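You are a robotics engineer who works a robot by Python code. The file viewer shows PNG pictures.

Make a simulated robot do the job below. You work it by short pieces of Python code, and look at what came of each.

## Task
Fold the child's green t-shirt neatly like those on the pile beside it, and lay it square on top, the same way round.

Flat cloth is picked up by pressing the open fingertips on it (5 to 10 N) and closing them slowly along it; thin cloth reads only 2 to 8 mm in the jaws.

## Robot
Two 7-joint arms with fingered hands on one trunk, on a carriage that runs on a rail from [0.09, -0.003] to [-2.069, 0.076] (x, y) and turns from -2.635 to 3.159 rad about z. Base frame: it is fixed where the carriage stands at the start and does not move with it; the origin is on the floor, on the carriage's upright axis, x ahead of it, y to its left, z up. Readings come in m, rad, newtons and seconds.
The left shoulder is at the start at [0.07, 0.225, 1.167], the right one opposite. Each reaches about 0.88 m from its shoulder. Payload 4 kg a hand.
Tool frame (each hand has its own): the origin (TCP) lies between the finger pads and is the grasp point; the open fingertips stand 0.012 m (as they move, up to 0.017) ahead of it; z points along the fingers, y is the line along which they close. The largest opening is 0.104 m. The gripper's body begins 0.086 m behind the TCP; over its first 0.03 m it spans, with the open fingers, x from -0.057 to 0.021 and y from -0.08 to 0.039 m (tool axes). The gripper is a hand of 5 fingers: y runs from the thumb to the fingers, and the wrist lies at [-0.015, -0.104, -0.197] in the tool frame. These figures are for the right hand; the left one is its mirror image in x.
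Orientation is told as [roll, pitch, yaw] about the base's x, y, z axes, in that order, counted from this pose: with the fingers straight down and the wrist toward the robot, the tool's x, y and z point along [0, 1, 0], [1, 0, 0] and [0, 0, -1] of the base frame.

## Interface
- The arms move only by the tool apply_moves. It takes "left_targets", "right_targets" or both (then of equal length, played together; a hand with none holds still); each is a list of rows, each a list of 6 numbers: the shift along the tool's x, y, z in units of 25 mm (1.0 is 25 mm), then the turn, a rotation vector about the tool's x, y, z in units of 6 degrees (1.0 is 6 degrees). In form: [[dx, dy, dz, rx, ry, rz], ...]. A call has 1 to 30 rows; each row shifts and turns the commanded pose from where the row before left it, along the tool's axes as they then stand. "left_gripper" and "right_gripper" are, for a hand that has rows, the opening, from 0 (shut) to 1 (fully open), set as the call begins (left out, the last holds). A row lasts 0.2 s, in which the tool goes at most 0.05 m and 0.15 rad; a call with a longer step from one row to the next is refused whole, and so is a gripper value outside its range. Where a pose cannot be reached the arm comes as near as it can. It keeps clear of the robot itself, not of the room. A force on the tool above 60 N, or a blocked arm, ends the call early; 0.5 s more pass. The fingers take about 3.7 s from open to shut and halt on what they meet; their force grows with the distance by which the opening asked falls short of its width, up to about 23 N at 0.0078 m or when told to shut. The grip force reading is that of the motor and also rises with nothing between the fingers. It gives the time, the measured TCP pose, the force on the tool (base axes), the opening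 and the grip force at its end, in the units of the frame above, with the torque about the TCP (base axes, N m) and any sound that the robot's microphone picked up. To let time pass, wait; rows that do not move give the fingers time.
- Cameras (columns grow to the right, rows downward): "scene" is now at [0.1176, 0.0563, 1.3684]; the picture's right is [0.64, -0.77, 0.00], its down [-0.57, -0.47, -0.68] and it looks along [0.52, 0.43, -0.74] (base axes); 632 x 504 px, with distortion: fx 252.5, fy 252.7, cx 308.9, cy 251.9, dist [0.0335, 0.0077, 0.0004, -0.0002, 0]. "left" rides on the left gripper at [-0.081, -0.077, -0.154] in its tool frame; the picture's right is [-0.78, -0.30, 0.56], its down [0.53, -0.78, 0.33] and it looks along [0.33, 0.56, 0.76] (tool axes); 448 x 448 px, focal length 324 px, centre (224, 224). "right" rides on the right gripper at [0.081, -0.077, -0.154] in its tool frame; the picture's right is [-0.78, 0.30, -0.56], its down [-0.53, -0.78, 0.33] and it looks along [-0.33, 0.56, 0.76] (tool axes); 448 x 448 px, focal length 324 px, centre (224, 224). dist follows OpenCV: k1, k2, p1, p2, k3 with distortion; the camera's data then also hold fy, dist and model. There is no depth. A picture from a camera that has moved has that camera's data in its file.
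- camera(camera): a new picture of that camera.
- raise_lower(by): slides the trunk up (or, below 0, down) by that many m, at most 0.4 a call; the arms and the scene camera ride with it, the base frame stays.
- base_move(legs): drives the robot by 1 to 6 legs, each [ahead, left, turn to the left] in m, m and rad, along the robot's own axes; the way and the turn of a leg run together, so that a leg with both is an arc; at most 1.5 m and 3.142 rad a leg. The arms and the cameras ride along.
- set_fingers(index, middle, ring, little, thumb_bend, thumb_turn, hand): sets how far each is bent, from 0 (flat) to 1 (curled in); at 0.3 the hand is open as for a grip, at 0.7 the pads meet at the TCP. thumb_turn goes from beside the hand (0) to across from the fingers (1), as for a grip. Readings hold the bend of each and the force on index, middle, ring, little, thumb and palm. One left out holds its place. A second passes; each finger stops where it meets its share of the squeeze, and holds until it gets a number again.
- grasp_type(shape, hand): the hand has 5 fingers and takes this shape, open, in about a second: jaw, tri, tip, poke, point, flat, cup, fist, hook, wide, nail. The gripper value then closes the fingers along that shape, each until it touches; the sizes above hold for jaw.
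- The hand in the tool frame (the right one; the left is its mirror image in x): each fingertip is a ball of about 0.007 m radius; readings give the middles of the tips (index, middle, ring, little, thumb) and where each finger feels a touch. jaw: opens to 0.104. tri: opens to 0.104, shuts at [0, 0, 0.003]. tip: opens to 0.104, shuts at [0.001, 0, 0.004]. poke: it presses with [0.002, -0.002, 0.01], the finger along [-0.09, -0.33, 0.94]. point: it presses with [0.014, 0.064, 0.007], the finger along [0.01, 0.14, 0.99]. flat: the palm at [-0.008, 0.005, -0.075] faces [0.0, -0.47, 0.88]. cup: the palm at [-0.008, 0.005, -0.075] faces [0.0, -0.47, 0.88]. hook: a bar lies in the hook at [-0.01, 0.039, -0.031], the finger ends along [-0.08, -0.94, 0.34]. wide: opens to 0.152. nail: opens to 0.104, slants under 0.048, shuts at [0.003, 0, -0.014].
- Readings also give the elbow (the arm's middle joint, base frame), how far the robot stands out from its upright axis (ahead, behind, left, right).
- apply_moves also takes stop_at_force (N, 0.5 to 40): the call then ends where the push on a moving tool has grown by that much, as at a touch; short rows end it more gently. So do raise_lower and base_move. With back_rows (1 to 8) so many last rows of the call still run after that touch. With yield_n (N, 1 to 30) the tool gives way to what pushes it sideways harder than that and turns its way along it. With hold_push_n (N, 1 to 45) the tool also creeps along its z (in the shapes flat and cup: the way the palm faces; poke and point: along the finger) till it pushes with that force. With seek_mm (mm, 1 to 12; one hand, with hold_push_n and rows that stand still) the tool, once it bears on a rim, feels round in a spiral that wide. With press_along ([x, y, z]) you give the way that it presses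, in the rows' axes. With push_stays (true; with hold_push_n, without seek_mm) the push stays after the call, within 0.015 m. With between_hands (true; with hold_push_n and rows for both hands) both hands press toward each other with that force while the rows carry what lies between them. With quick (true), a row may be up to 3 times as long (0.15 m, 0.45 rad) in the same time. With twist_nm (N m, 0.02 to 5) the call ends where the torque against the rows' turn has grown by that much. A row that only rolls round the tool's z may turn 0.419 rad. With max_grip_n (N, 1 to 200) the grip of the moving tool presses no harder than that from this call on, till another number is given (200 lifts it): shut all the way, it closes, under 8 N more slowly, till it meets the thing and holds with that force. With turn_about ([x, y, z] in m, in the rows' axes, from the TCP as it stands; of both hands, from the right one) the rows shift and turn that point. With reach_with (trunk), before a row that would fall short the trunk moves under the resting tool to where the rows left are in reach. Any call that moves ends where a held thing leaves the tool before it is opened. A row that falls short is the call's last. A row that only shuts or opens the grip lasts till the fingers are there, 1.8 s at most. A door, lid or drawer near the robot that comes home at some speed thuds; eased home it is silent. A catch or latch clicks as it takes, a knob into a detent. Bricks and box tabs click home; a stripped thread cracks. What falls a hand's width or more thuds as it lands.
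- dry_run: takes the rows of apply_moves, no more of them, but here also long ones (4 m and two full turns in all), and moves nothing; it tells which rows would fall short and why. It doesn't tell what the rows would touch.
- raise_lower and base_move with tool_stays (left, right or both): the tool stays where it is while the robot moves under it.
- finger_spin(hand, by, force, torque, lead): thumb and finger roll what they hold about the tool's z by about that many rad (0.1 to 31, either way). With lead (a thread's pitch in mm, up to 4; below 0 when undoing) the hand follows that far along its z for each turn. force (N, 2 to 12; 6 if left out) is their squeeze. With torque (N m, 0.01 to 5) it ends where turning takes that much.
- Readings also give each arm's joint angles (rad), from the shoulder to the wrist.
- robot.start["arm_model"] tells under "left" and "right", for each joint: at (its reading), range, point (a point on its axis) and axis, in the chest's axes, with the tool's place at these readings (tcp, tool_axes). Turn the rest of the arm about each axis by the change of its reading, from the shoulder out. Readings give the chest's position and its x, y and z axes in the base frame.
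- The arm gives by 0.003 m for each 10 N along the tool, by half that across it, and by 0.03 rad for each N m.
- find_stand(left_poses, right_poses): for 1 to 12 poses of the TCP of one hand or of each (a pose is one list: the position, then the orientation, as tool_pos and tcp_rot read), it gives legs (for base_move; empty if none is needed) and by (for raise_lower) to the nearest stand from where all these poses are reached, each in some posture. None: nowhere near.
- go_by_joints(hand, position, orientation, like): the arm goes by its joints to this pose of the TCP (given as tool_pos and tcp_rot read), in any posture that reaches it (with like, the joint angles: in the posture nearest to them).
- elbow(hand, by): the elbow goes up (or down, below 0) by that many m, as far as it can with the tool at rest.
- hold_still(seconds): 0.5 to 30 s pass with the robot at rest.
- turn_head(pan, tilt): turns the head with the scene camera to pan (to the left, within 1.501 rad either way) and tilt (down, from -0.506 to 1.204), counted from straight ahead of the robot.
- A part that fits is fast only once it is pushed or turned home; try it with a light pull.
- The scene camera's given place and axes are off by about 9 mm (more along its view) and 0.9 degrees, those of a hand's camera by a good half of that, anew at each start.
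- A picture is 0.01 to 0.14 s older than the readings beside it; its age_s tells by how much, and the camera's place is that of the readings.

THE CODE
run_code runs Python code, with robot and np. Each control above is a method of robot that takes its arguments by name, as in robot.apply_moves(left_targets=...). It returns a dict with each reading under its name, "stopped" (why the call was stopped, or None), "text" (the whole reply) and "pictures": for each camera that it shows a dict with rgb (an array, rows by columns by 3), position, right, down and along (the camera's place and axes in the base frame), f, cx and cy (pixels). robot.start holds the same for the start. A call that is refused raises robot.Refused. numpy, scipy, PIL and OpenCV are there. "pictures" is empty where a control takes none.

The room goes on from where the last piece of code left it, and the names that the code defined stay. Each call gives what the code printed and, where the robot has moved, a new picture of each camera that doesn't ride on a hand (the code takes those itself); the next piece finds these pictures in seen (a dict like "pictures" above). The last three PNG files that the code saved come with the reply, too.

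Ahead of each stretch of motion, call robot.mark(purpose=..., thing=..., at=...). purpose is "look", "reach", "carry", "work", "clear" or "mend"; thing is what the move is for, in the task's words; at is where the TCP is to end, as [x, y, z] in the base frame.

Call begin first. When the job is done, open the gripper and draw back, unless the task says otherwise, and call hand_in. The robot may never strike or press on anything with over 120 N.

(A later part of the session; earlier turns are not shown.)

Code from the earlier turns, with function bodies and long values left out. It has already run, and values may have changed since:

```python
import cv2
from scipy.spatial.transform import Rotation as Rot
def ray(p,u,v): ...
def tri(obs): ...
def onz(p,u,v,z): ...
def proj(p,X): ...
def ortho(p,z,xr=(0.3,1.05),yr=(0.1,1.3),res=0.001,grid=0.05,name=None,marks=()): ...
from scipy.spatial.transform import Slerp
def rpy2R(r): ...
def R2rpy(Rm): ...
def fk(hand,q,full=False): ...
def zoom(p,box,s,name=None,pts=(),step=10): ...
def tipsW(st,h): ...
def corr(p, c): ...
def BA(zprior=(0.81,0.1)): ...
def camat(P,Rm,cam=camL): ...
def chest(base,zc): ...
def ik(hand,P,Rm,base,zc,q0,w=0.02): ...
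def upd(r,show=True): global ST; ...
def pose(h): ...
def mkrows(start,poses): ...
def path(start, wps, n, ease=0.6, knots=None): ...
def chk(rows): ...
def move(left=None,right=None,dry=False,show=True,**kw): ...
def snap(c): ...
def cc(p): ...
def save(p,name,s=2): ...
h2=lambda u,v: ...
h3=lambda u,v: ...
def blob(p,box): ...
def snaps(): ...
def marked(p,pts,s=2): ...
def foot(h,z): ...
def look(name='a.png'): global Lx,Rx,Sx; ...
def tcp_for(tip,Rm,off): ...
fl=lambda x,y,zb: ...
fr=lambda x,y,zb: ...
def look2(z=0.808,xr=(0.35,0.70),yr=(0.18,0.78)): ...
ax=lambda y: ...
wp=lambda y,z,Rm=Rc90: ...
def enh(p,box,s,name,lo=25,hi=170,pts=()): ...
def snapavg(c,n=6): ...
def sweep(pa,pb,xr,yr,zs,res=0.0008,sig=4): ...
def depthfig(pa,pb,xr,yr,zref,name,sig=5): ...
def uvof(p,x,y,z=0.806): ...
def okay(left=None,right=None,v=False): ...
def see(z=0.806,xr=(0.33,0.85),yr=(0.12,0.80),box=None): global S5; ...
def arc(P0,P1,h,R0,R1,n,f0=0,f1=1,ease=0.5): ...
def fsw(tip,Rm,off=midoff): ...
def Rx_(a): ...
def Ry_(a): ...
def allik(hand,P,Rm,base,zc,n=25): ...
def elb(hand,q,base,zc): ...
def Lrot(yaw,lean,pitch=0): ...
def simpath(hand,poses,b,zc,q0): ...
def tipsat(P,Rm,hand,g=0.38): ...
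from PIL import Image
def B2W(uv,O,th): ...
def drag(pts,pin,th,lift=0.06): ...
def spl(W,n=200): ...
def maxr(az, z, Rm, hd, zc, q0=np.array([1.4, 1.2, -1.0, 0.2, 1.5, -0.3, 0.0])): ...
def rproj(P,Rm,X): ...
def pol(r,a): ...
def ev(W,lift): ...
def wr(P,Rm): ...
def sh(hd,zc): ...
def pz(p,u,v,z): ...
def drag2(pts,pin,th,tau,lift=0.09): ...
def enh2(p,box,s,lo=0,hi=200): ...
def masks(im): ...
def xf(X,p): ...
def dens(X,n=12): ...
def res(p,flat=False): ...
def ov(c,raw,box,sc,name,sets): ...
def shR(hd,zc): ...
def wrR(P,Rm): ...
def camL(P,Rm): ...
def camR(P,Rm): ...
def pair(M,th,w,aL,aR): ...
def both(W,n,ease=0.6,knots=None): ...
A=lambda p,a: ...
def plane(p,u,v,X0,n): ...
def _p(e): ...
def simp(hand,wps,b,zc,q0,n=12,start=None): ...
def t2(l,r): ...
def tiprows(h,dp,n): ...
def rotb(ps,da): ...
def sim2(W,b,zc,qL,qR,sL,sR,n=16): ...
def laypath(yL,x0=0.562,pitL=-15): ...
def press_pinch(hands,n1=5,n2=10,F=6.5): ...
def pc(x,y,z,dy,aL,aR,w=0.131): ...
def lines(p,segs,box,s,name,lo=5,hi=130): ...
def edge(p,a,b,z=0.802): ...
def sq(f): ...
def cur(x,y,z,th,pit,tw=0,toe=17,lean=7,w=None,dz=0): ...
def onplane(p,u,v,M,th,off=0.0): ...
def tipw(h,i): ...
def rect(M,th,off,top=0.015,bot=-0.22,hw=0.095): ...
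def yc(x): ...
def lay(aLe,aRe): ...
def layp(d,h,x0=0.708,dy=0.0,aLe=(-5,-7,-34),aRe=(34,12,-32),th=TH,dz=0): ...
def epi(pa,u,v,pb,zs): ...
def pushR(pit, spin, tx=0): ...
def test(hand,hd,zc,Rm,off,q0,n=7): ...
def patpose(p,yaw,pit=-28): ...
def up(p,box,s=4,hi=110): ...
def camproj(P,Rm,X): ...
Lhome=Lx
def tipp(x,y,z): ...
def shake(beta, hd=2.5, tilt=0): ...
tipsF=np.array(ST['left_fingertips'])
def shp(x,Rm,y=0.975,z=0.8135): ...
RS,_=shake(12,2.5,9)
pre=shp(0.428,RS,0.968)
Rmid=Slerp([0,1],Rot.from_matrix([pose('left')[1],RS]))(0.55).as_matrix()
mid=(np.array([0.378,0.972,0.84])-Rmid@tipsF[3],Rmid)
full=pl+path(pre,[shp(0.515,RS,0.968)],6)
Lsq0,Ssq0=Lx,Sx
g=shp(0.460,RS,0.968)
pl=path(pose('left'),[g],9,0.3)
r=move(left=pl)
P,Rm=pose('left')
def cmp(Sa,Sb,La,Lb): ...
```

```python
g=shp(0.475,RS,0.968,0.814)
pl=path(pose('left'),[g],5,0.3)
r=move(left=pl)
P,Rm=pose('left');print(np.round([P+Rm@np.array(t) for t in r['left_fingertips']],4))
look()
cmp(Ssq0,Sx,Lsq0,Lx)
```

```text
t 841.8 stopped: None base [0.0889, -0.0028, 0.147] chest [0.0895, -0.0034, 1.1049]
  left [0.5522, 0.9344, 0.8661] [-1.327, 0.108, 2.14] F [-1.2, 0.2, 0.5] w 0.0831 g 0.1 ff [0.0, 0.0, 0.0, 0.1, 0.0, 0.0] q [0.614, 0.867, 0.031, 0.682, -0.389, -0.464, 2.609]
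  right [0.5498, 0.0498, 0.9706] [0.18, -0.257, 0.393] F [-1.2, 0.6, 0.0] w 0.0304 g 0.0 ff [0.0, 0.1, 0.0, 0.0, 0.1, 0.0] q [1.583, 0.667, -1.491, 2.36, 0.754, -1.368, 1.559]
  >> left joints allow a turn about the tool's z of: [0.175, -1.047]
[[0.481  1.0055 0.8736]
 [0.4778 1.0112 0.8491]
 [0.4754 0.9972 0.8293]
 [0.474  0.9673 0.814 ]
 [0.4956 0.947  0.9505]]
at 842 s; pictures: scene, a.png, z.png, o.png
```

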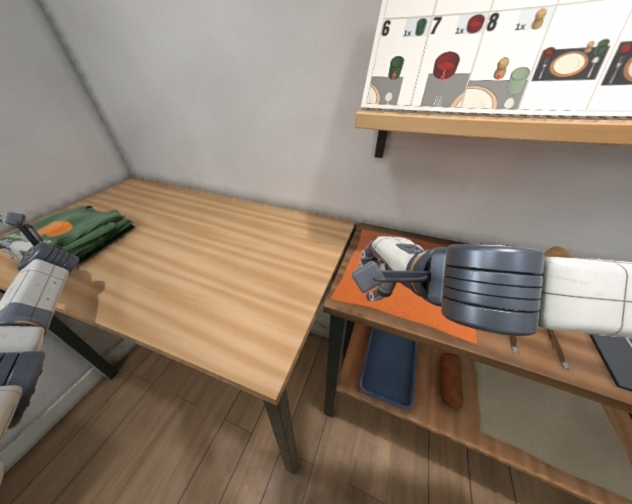

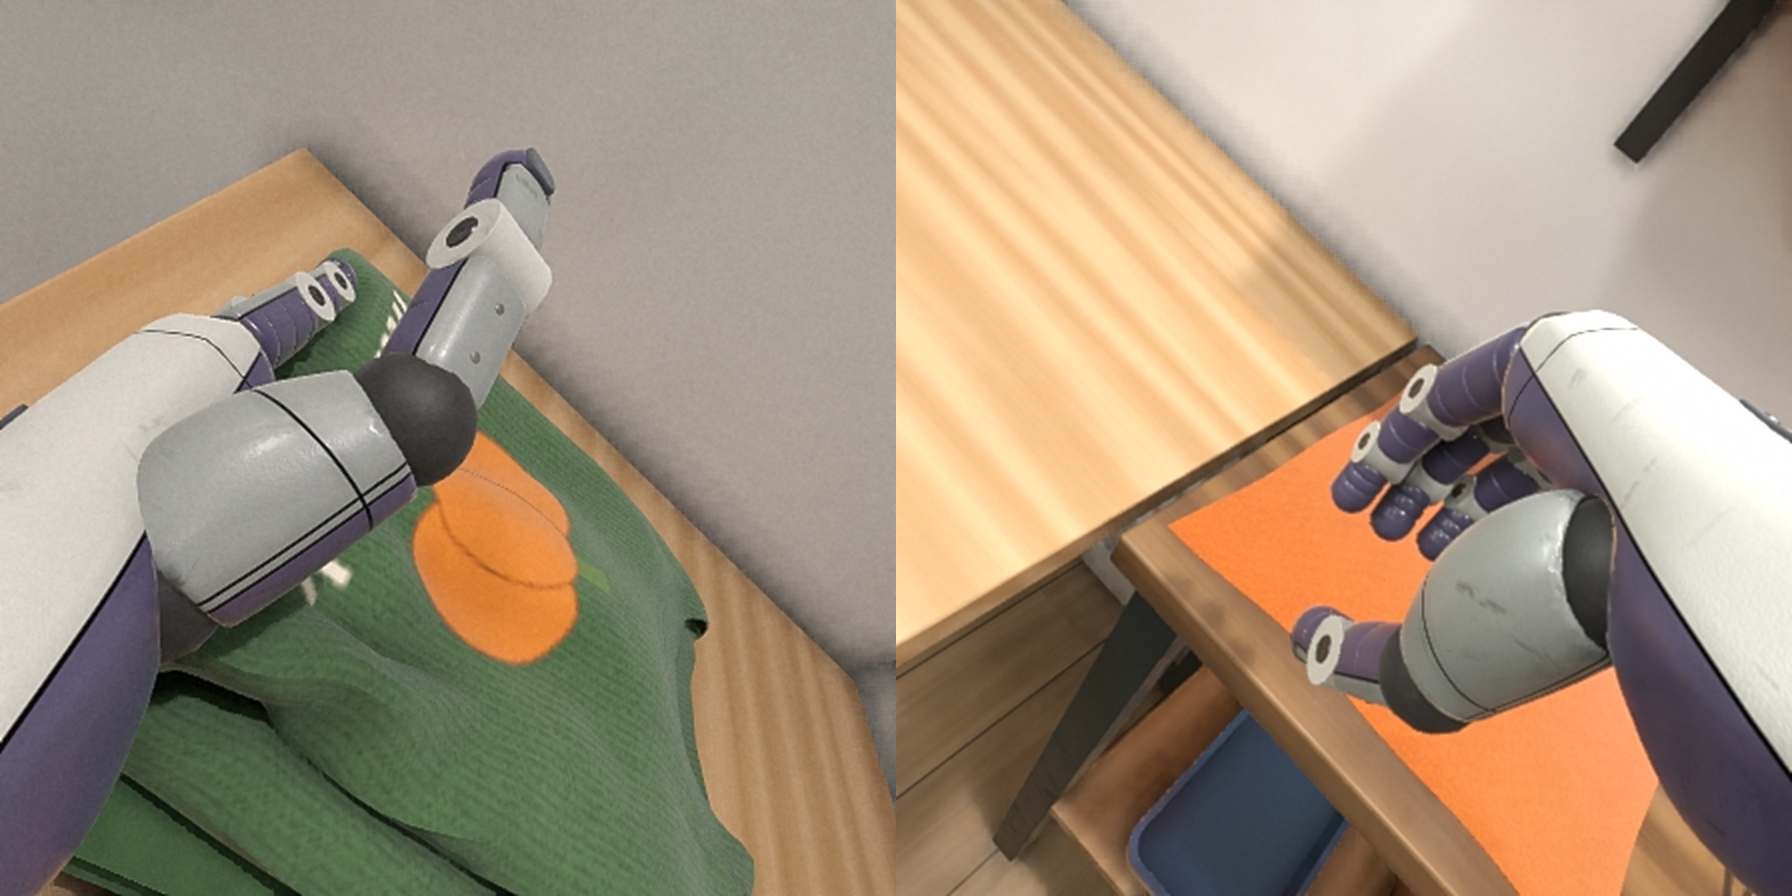

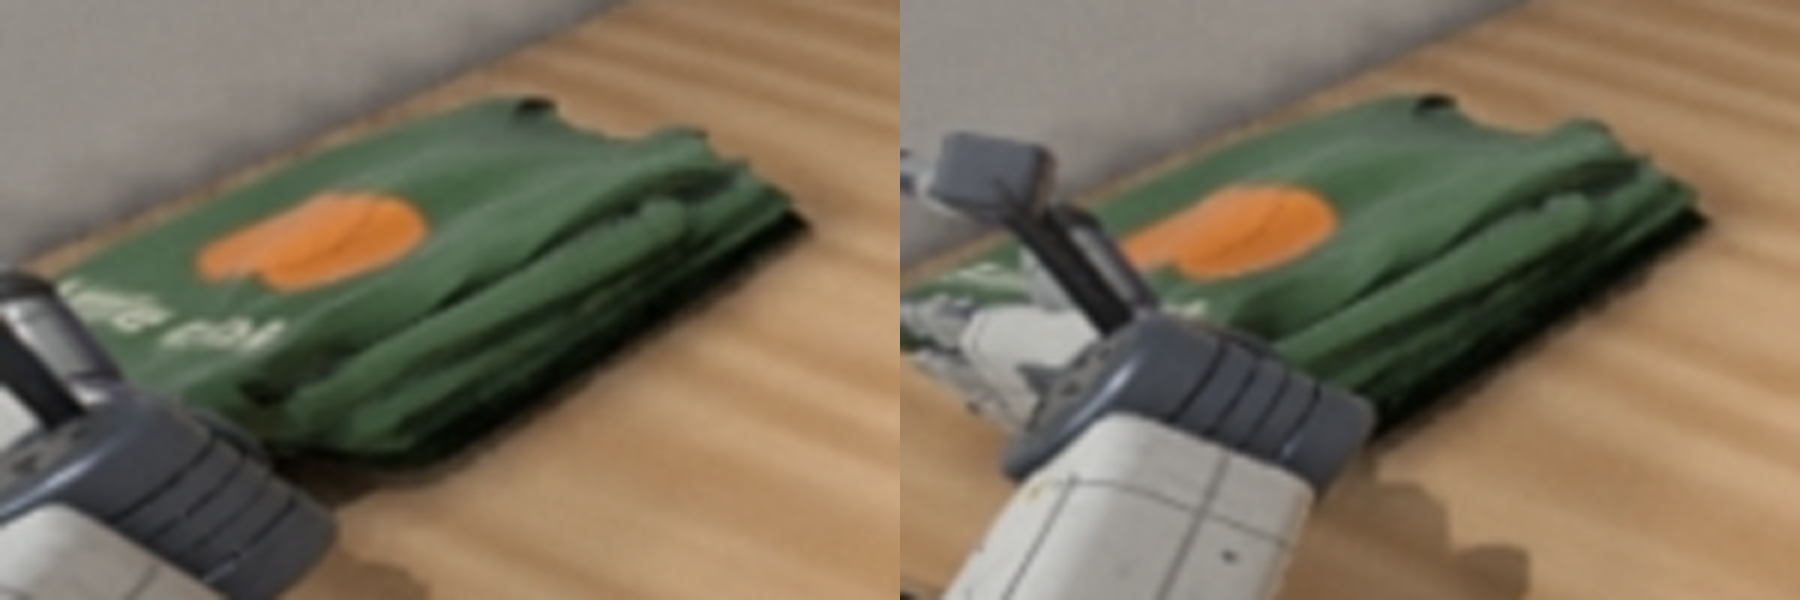

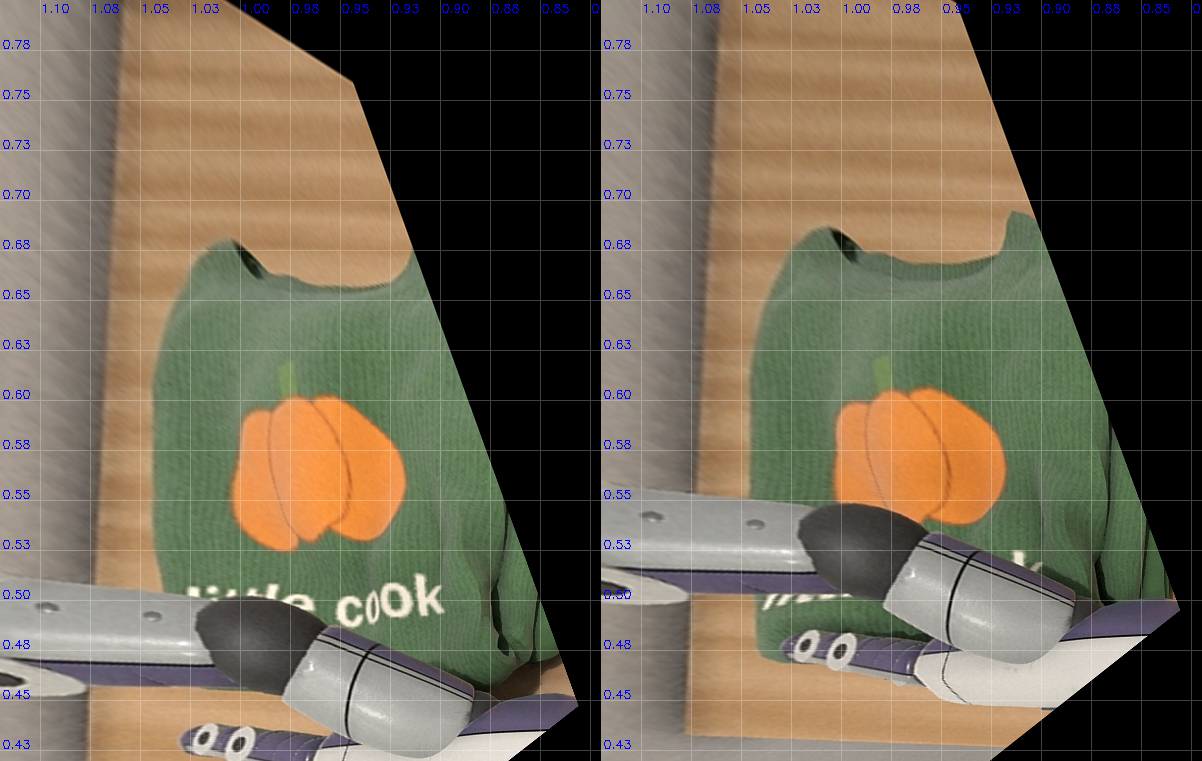

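```python
g=shp(0.506,RS,0.967,0.814)
robot.mark(purpose='carry',thing='the pile of t-shirts back to its place',at=np.round(g[0],3).tolist())
pl=path(pose('left'),[g],8,0.4)
if okay(pl,None,True):
    r=move(left=pl)
    P,Rm=pose('left');print(np.round([P+Rm@np.array(t) for t in r['left_fingertips']],4))
    look()
    cmp(Ssq0,Sx,Lsq0,Lx)
```

```text
ok
t 844.0 stopped: None base [0.0889, -0.0028, 0.147] chest [0.0893, -0.0034, 1.1049]
  left [0.5839, 0.9333, 0.8666] [-1.332, 0.108, 2.133] F [-1.0, -0.5, 0.7] w 0.0831 g 0.1 ff [0.0, 0.1, 0.0, 0.8, 0.0, 0.0] q [0.806, 0.808, -0.005, 0.476, -0.579, -0.382, 2.686]
  right [0.5497, 0.0498, 0.9707] [0.178, -0.257, 0.393] F [-1.0, 0.5, 0.1] w 0.0304 g 0.0 ff [0.0, 0.1, 0.0, 0.0, 0.1, 0.0] q [1.583, 0.667, -1.491, 2.36, 0.754, -1.368, 1.559]
  >> left joints allow a turn about the tool's z of: [0.175, -0.698]
[[0.5131 1.0048 0.874 ]
 [0.5101 1.0106 0.8495]
 [0.5077 0.9967 0.8296]
 [0.5049 0.9671 0.8142]
 [0.527  0.9461 0.9508]]
at 844 s; pictures: scene, a.png, z.png, o.png
```

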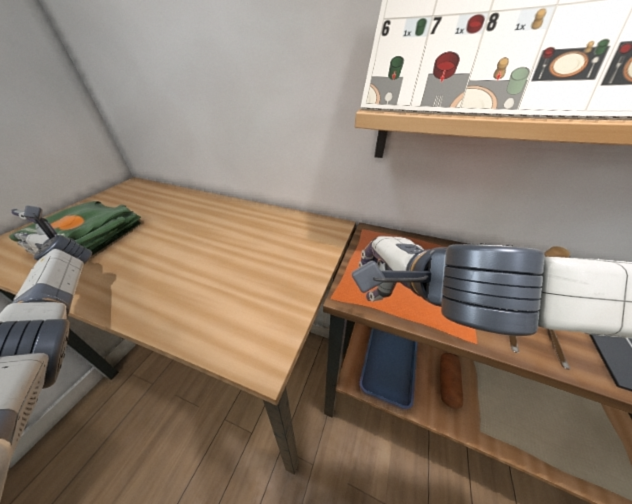

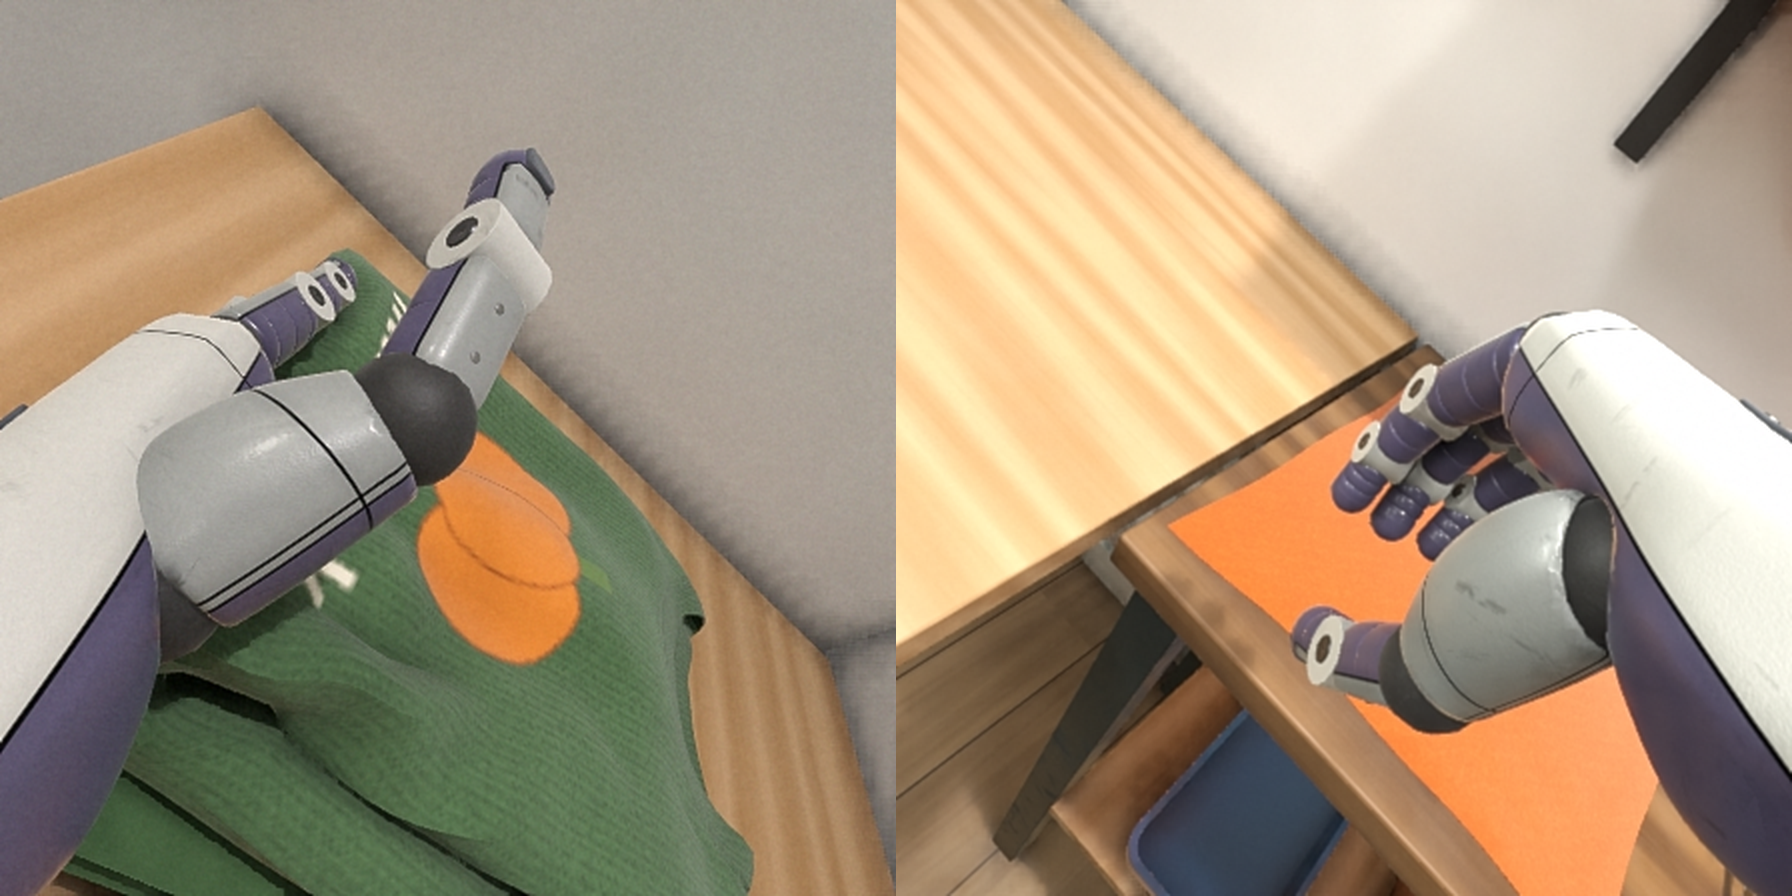

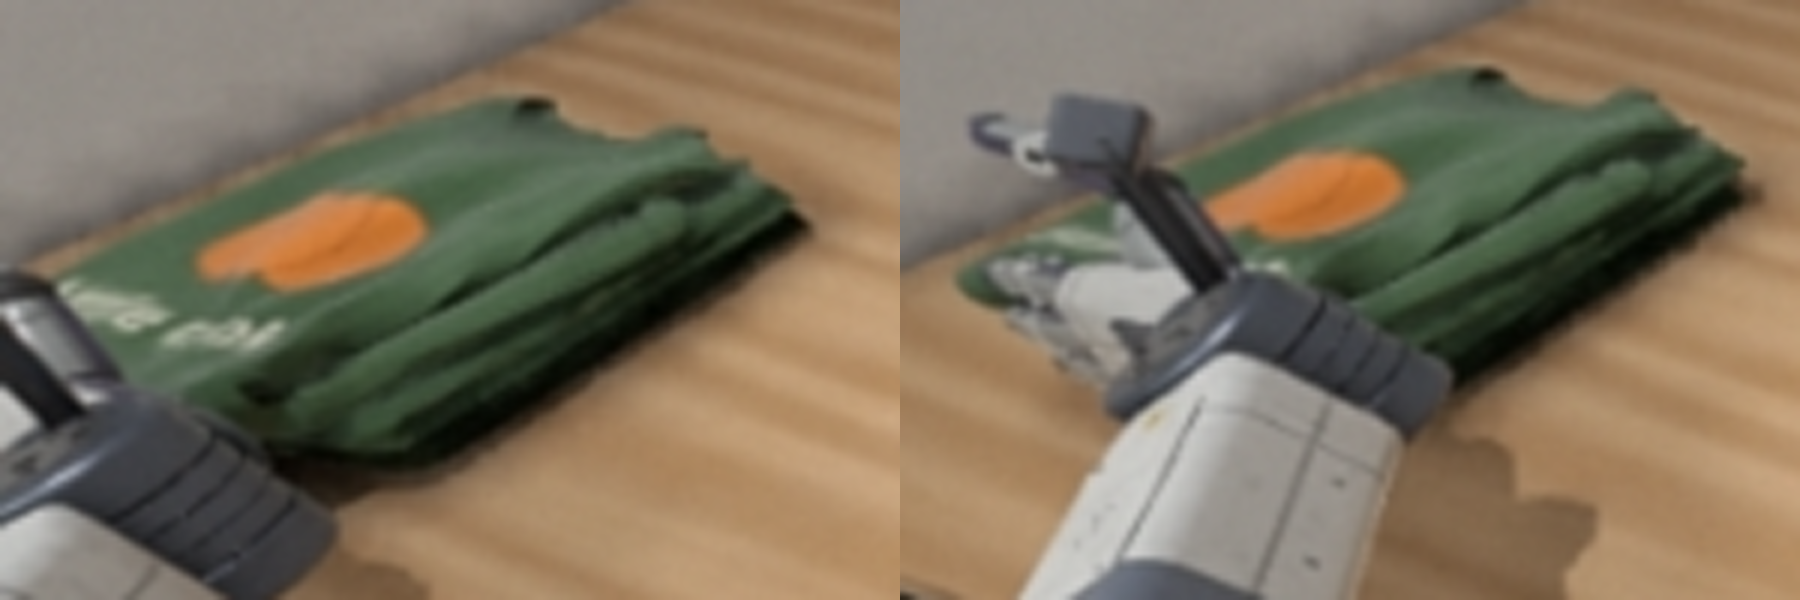

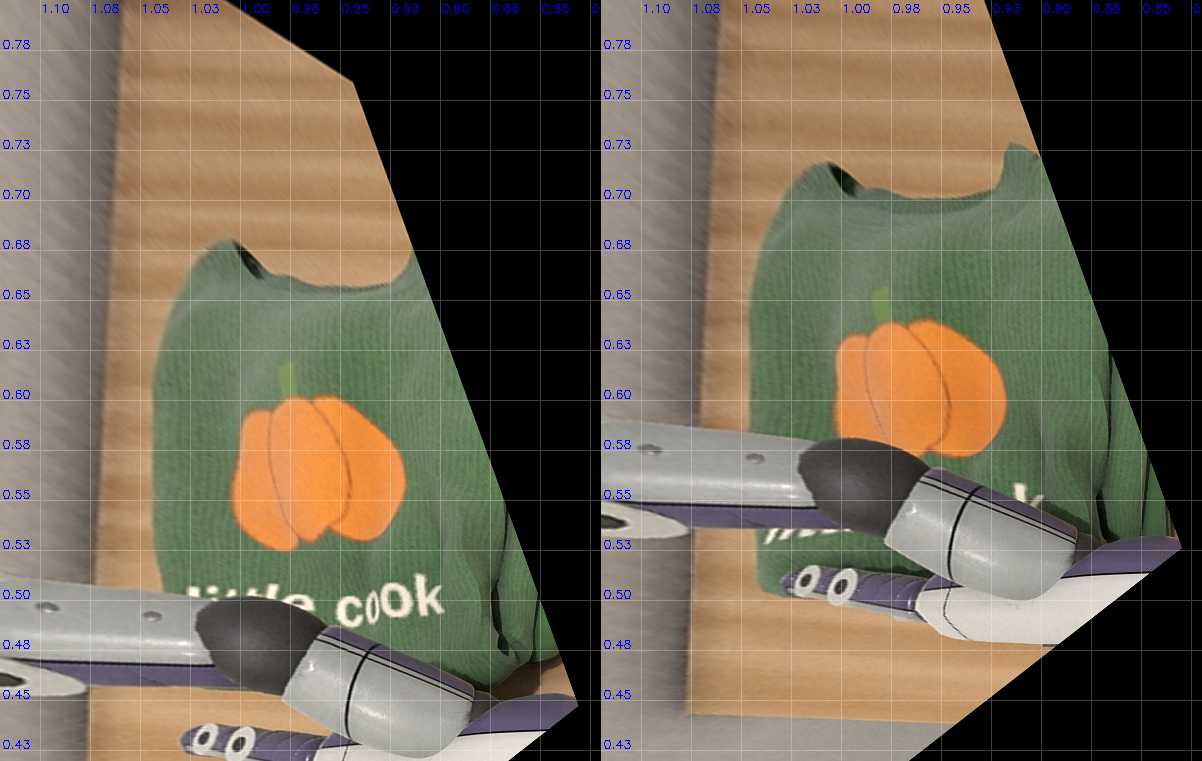

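```python
lk=A((0.475,0.85,0.96),(48,0,-19))
robot.mark(purpose='clear',thing='the folded green t-shirt on the pile',at=lk[0].tolist())
P,Rm=pose('left')
Rmid=Slerp([0,1],Rot.from_matrix([Rm,lk[1]]))(0.35).as_matrix()
pl=path((P,Rm),[shp(0.455,RS,0.965,0.82),(np.array([0.425,0.94,0.92])-Rmid@tipsF[3],Rmid),lk],22,0.5)
print(chk(mkrows(pose('left'),pl)))
for p in pl[1::2]: print(np.round([p[0]+p[1]@t for t in tipsF[[0,1,3,4]]],3).tolist())
if okay(pl,None,True):
    r=move(left=pl)
    look()
    a=[cv2.resize(p['rgb'][190:290,0:150],None,fx=6,fy=6,interpolation=cv2.INTER_CUBIC) for p in(Ssq0,Sx)]
    Image.fromarray(np.hstack(a)).save('z.png')
    Image.fromarray(np.hstack([marked(Lhome,[]),marked(Lx,[])])).save('a.png')
```

```text
(np.float64(0.0211), np.float64(0.109))
[[0.473, 1.004, 0.878], [0.47, 1.01, 0.853], [0.466, 0.966, 0.818], [0.491, 0.949, 0.948]]
[[0.458, 1.002, 0.892], [0.453, 1.008, 0.868], [0.445, 0.966, 0.832], [0.478, 0.945, 0.96]]
[[0.456, 0.989, 0.922], [0.449, 0.997, 0.899], [0.432, 0.958, 0.862], [0.48, 0.926, 0.983]]
[[0.462, 0.969, 0.955], [0.453, 0.979, 0.934], [0.426, 0.944, 0.899], [0.488, 0.9, 1.008]]
[[0.473, 0.957, 0.979], [0.461, 0.969, 0.961], [0.425, 0.94, 0.929], [0.498, 0.882, 1.024]]
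[[0.485, 0.947, 0.997], [0.472, 0.963, 0.982], [0.428, 0.94, 0.955], [0.508, 0.867, 1.033]]
[[0.498, 0.937, 1.01], [0.485, 0.955, 0.998], [0.434, 0.939, 0.978], [0.517, 0.852, 1.037]]
[[0.511, 0.926, 1.018], [0.498, 0.946, 1.008], [0.444, 0.937, 0.996], [0.525, 0.839, 1.037]]
[[0.523, 0.917, 1.02], [0.511, 0.938, 1.013], [0.455, 0.935, 1.008], [0.531, 0.827, 1.033]]
[[0.533, 0.909, 1.018], [0.522, 0.932, 1.014], [0.465, 0.932, 1.015], [0.535, 0.819, 1.027]]
[[0.54, 0.904, 1.016], [0.53, 0.927, 1.013], [0.474, 0.931, 1.018], [0.538, 0.813, 1.022]]
    ok
t 845.0 stopped: stopped in row 3 (left hand): the held thing left the tool; the commanded pose is now the measured one base [0.0889, -0.0028, 0.147] chest [0.0893, -0.0032, 1.1049]
  left [0.5341, 0.9313, 0.8723] [-1.334, 0.099, 2.124] F [0.1, 0.1, 0.0] w 0.0831 g 0.1 ff [0.0, 0.0, 0.0, 0.1, 0.0, 0.1] q [0.485, 0.895, 0.099, 0.81, -0.311, -0.49, 2.567]
  right [0.5497, 0.0498, 0.9707] [0.18, -0.257, 0.393] F [-1.2, 0.3, 0.1] w 0.0304 g 0.0 ff [0.1, 0.0, 0.0, 0.0, 0.0, 0.0] q [1.583, 0.668, -1.489, 2.358, 0.754, -1.367, 1.559]
  >> left joints allow a turn about the tool's z of: [0.175, -1.222]
  >> stopped in row 3 (left hand): the held thing left the tool; the commanded pose is now the measured one
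at 845 s; pictures: scene, z.png, a.png
```

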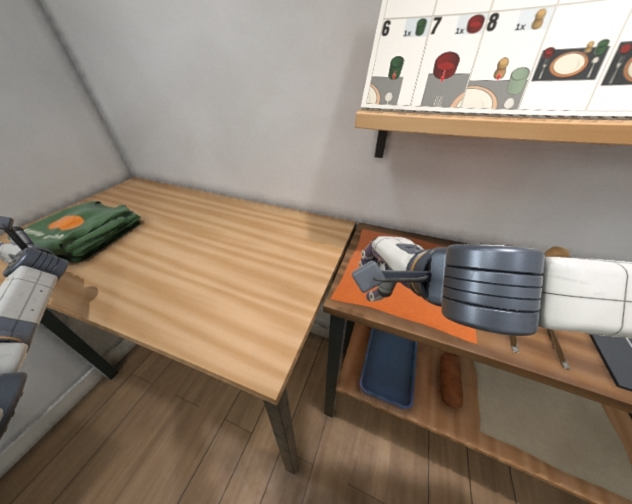

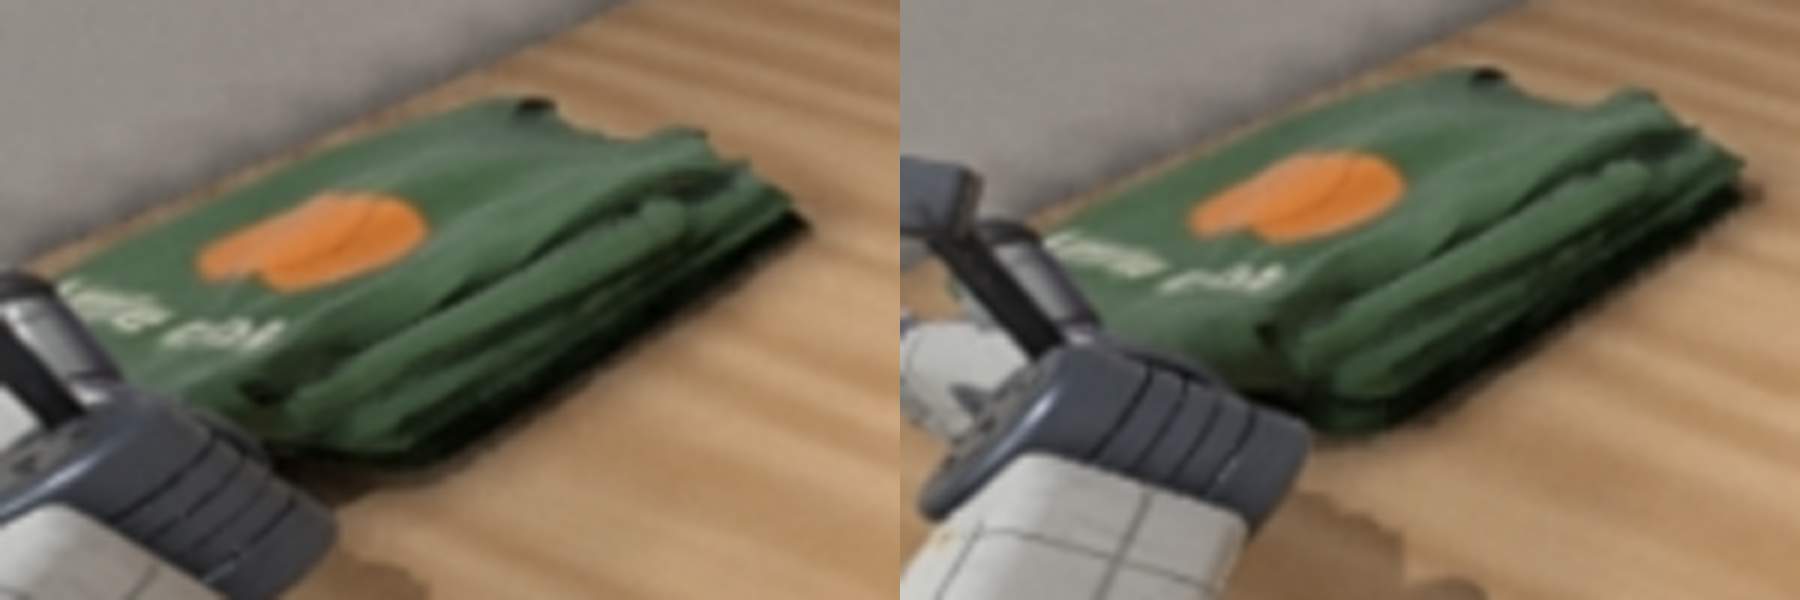

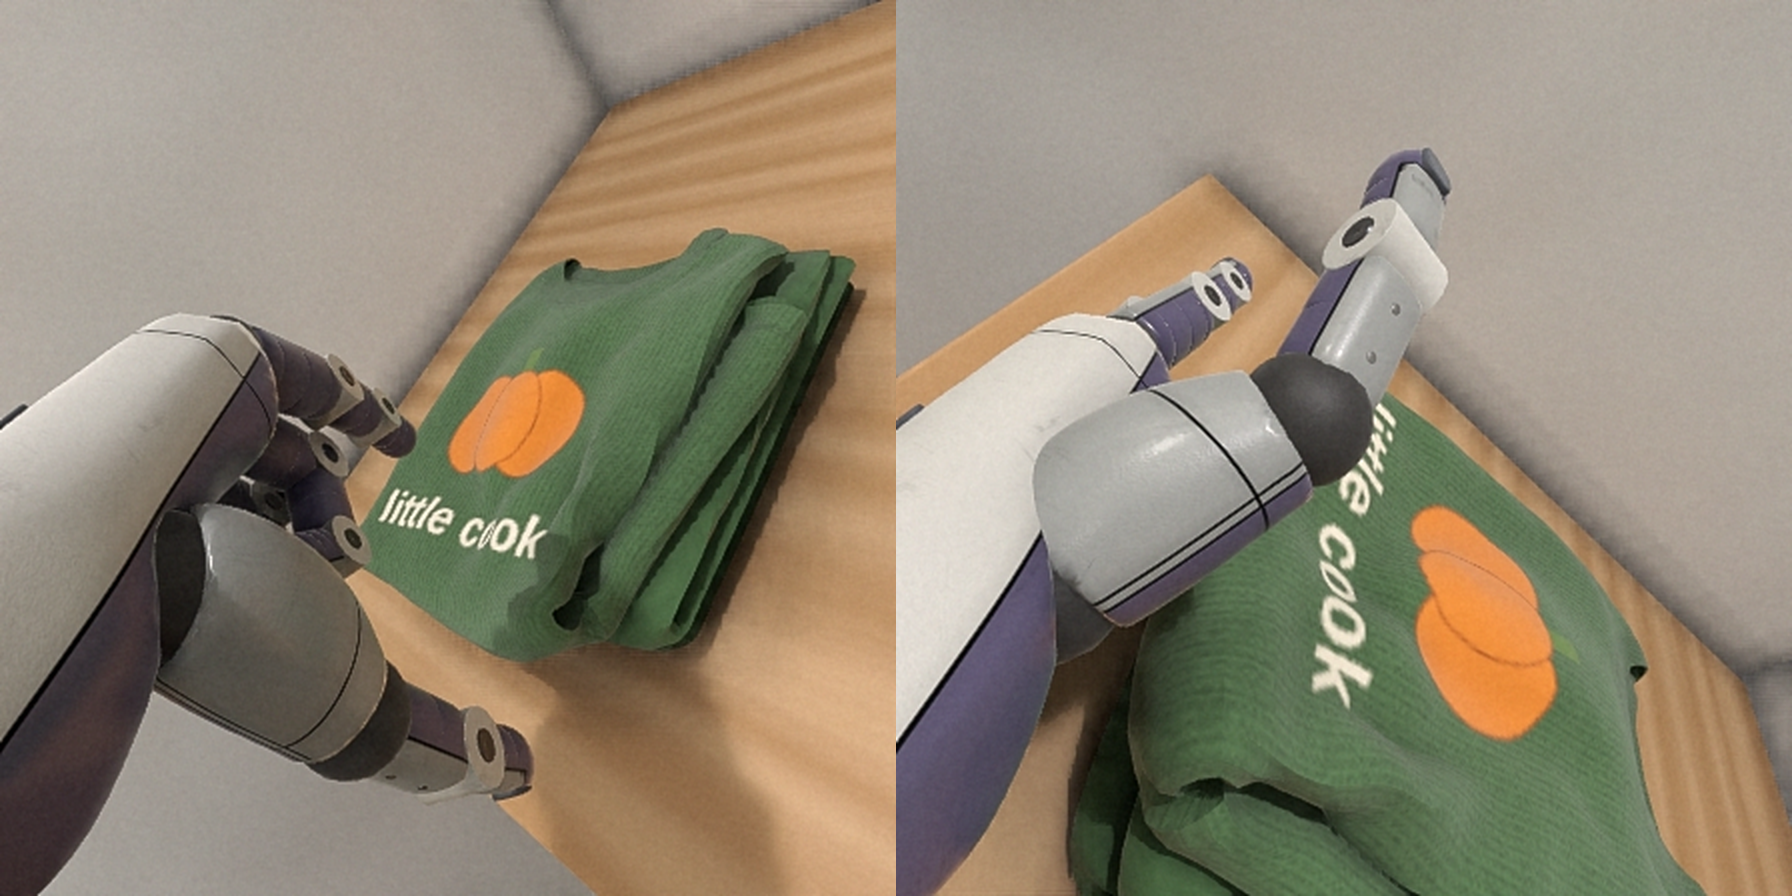

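```python
Lsq3=Lx
P,Rm=pose('left')
Rmid=Slerp([0,1],Rot.from_matrix([Rm,lk[1]]))(0.35).as_matrix()
pl=path((P,Rm),[(np.array([0.425,0.94,0.92])-Rmid@tipsF[3],Rmid),lk],19,0.5)
print(chk(mkrows(pose('left'),pl)))
if okay(pl,None,True):
    r=move(left=pl)
    look()
    a=[cv2.resize(p['rgb'][190:290,0:150],None,fx=6,fy=6,interpolation=cv2.INTER_CUBIC) for p in(Ssq0,Sx)]
    Image.fromarray(np.hstack(a)).save('z.png')
    Image.fromarray(np.hstack([marked(Lhome,[]),marked(Lx,[])])).save('a.png')
```

```text
(np.float64(0.0137), np.float64(0.115))
    ok
t 849.3 stopped: None base [0.0889, -0.0028, 0.147] chest [0.0896, -0.0032, 1.1057]
  left [0.475, 0.8499, 0.9597] [-0.002, -0.33, 0.838] F [-0.1, 0.2, 0.2] w 0.0831 g 0.1 ff [0.0, 0.0, 0.0, 0.0, 0.1, 0.0] q [-0.696, 1.524, 0.771, 1.25, 1.091, -0.726, 0.518]
  right [0.5499, 0.05, 0.9705] [0.178, -0.256, 0.394] F [-1.3, 0.6, 0.0] w 0.0304 g 0.0 ff [0.0, 0.0, 0.0, 0.0, 0.1, 0.0] q [1.581, 0.667, -1.491, 2.36, 0.75, -1.367, 1.559]
  >> left joints allow a turn about the tool's z of: [1.047, -1.745]
at 849 s; pictures: scene, z.png, a.png
```

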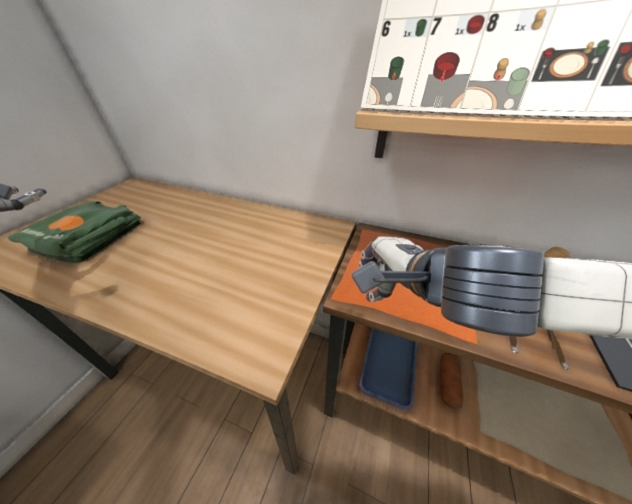

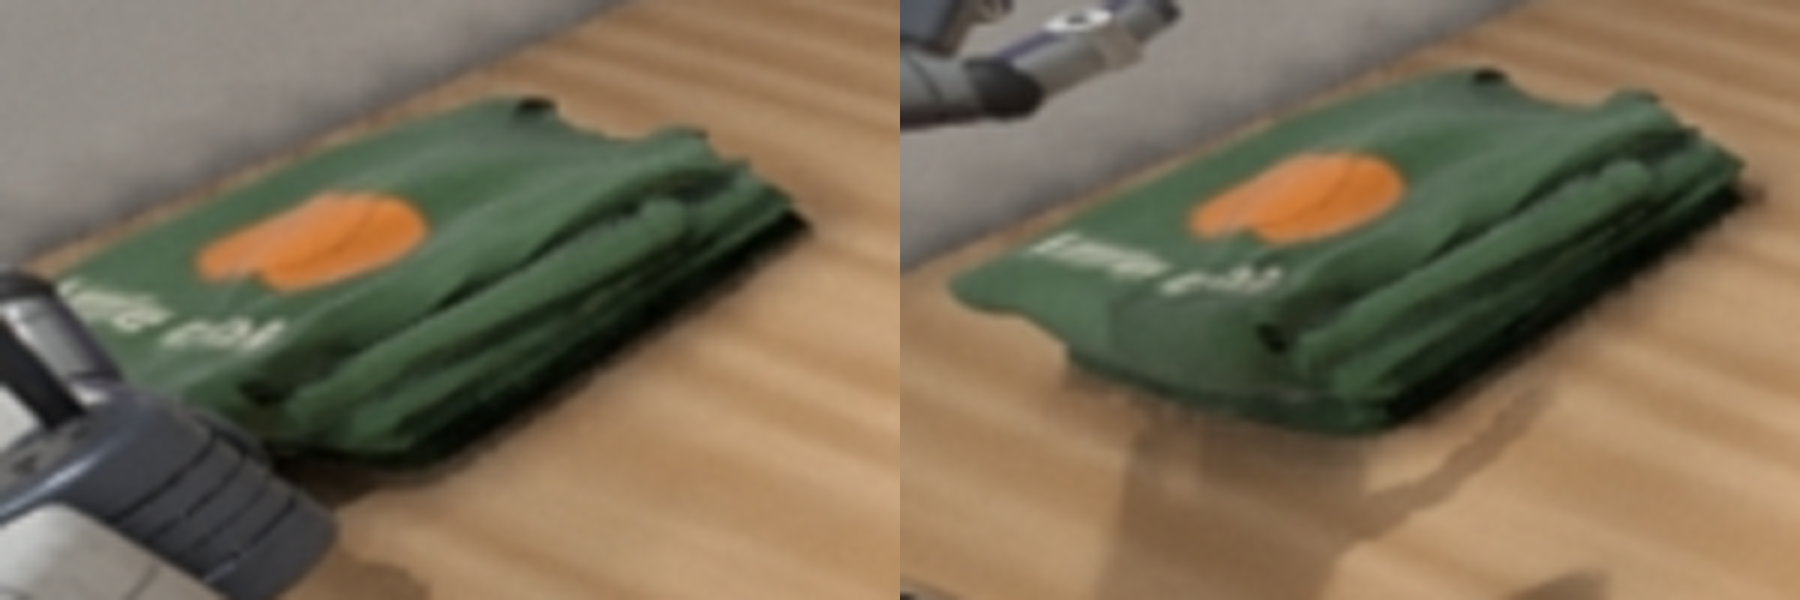

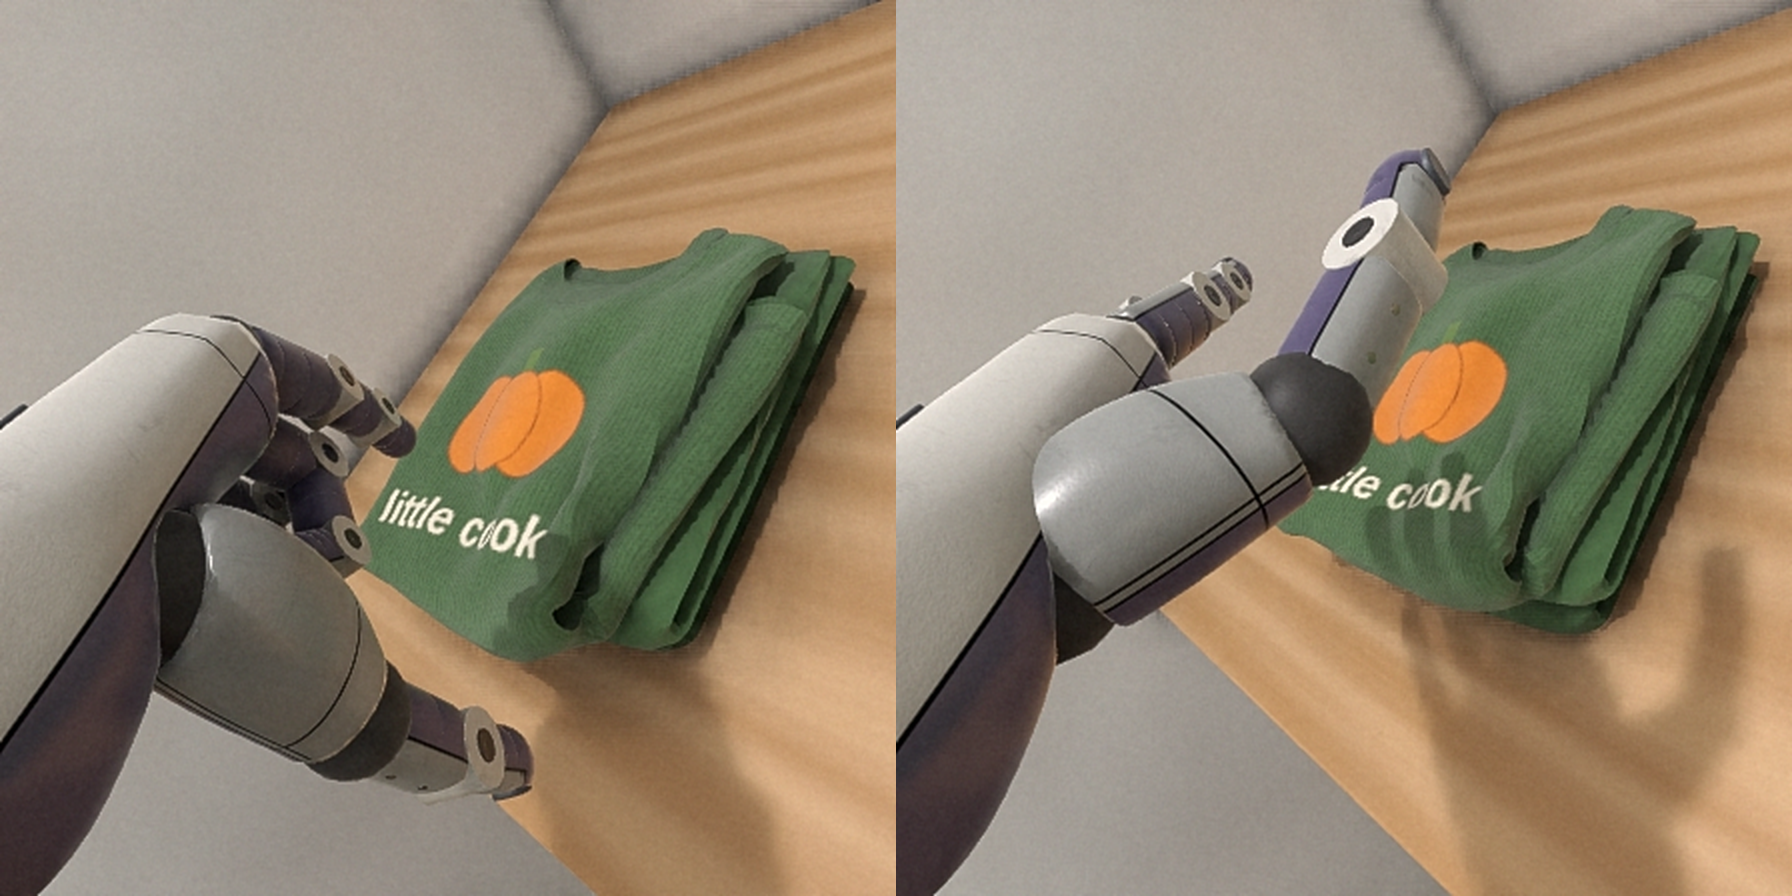

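```python
r=robot.grasp_type(shape='jaw',hand='left');upd(r,False)
look()
Lfin=Lx
edge(Lx,(712,615),(859,263),0.803)
Image.fromarray(Lx['rgb'][90:330,170:448]).resize((1390,1200),Image.BICUBIC).save('z.png')
o=[ortho(Lx,z,xr=(0.44,0.82),yr=(0.8,1.12),res=0.0006,grid=0.025) for z in(0.81,0.835,0.86)]
Image.fromarray(np.hstack(o)).save('o.png')
```

```text
[0.532 0.861] [0.751 0.867] heading 1.8
at 850 s; pictures: scene, a.png, z.png, o.png
```

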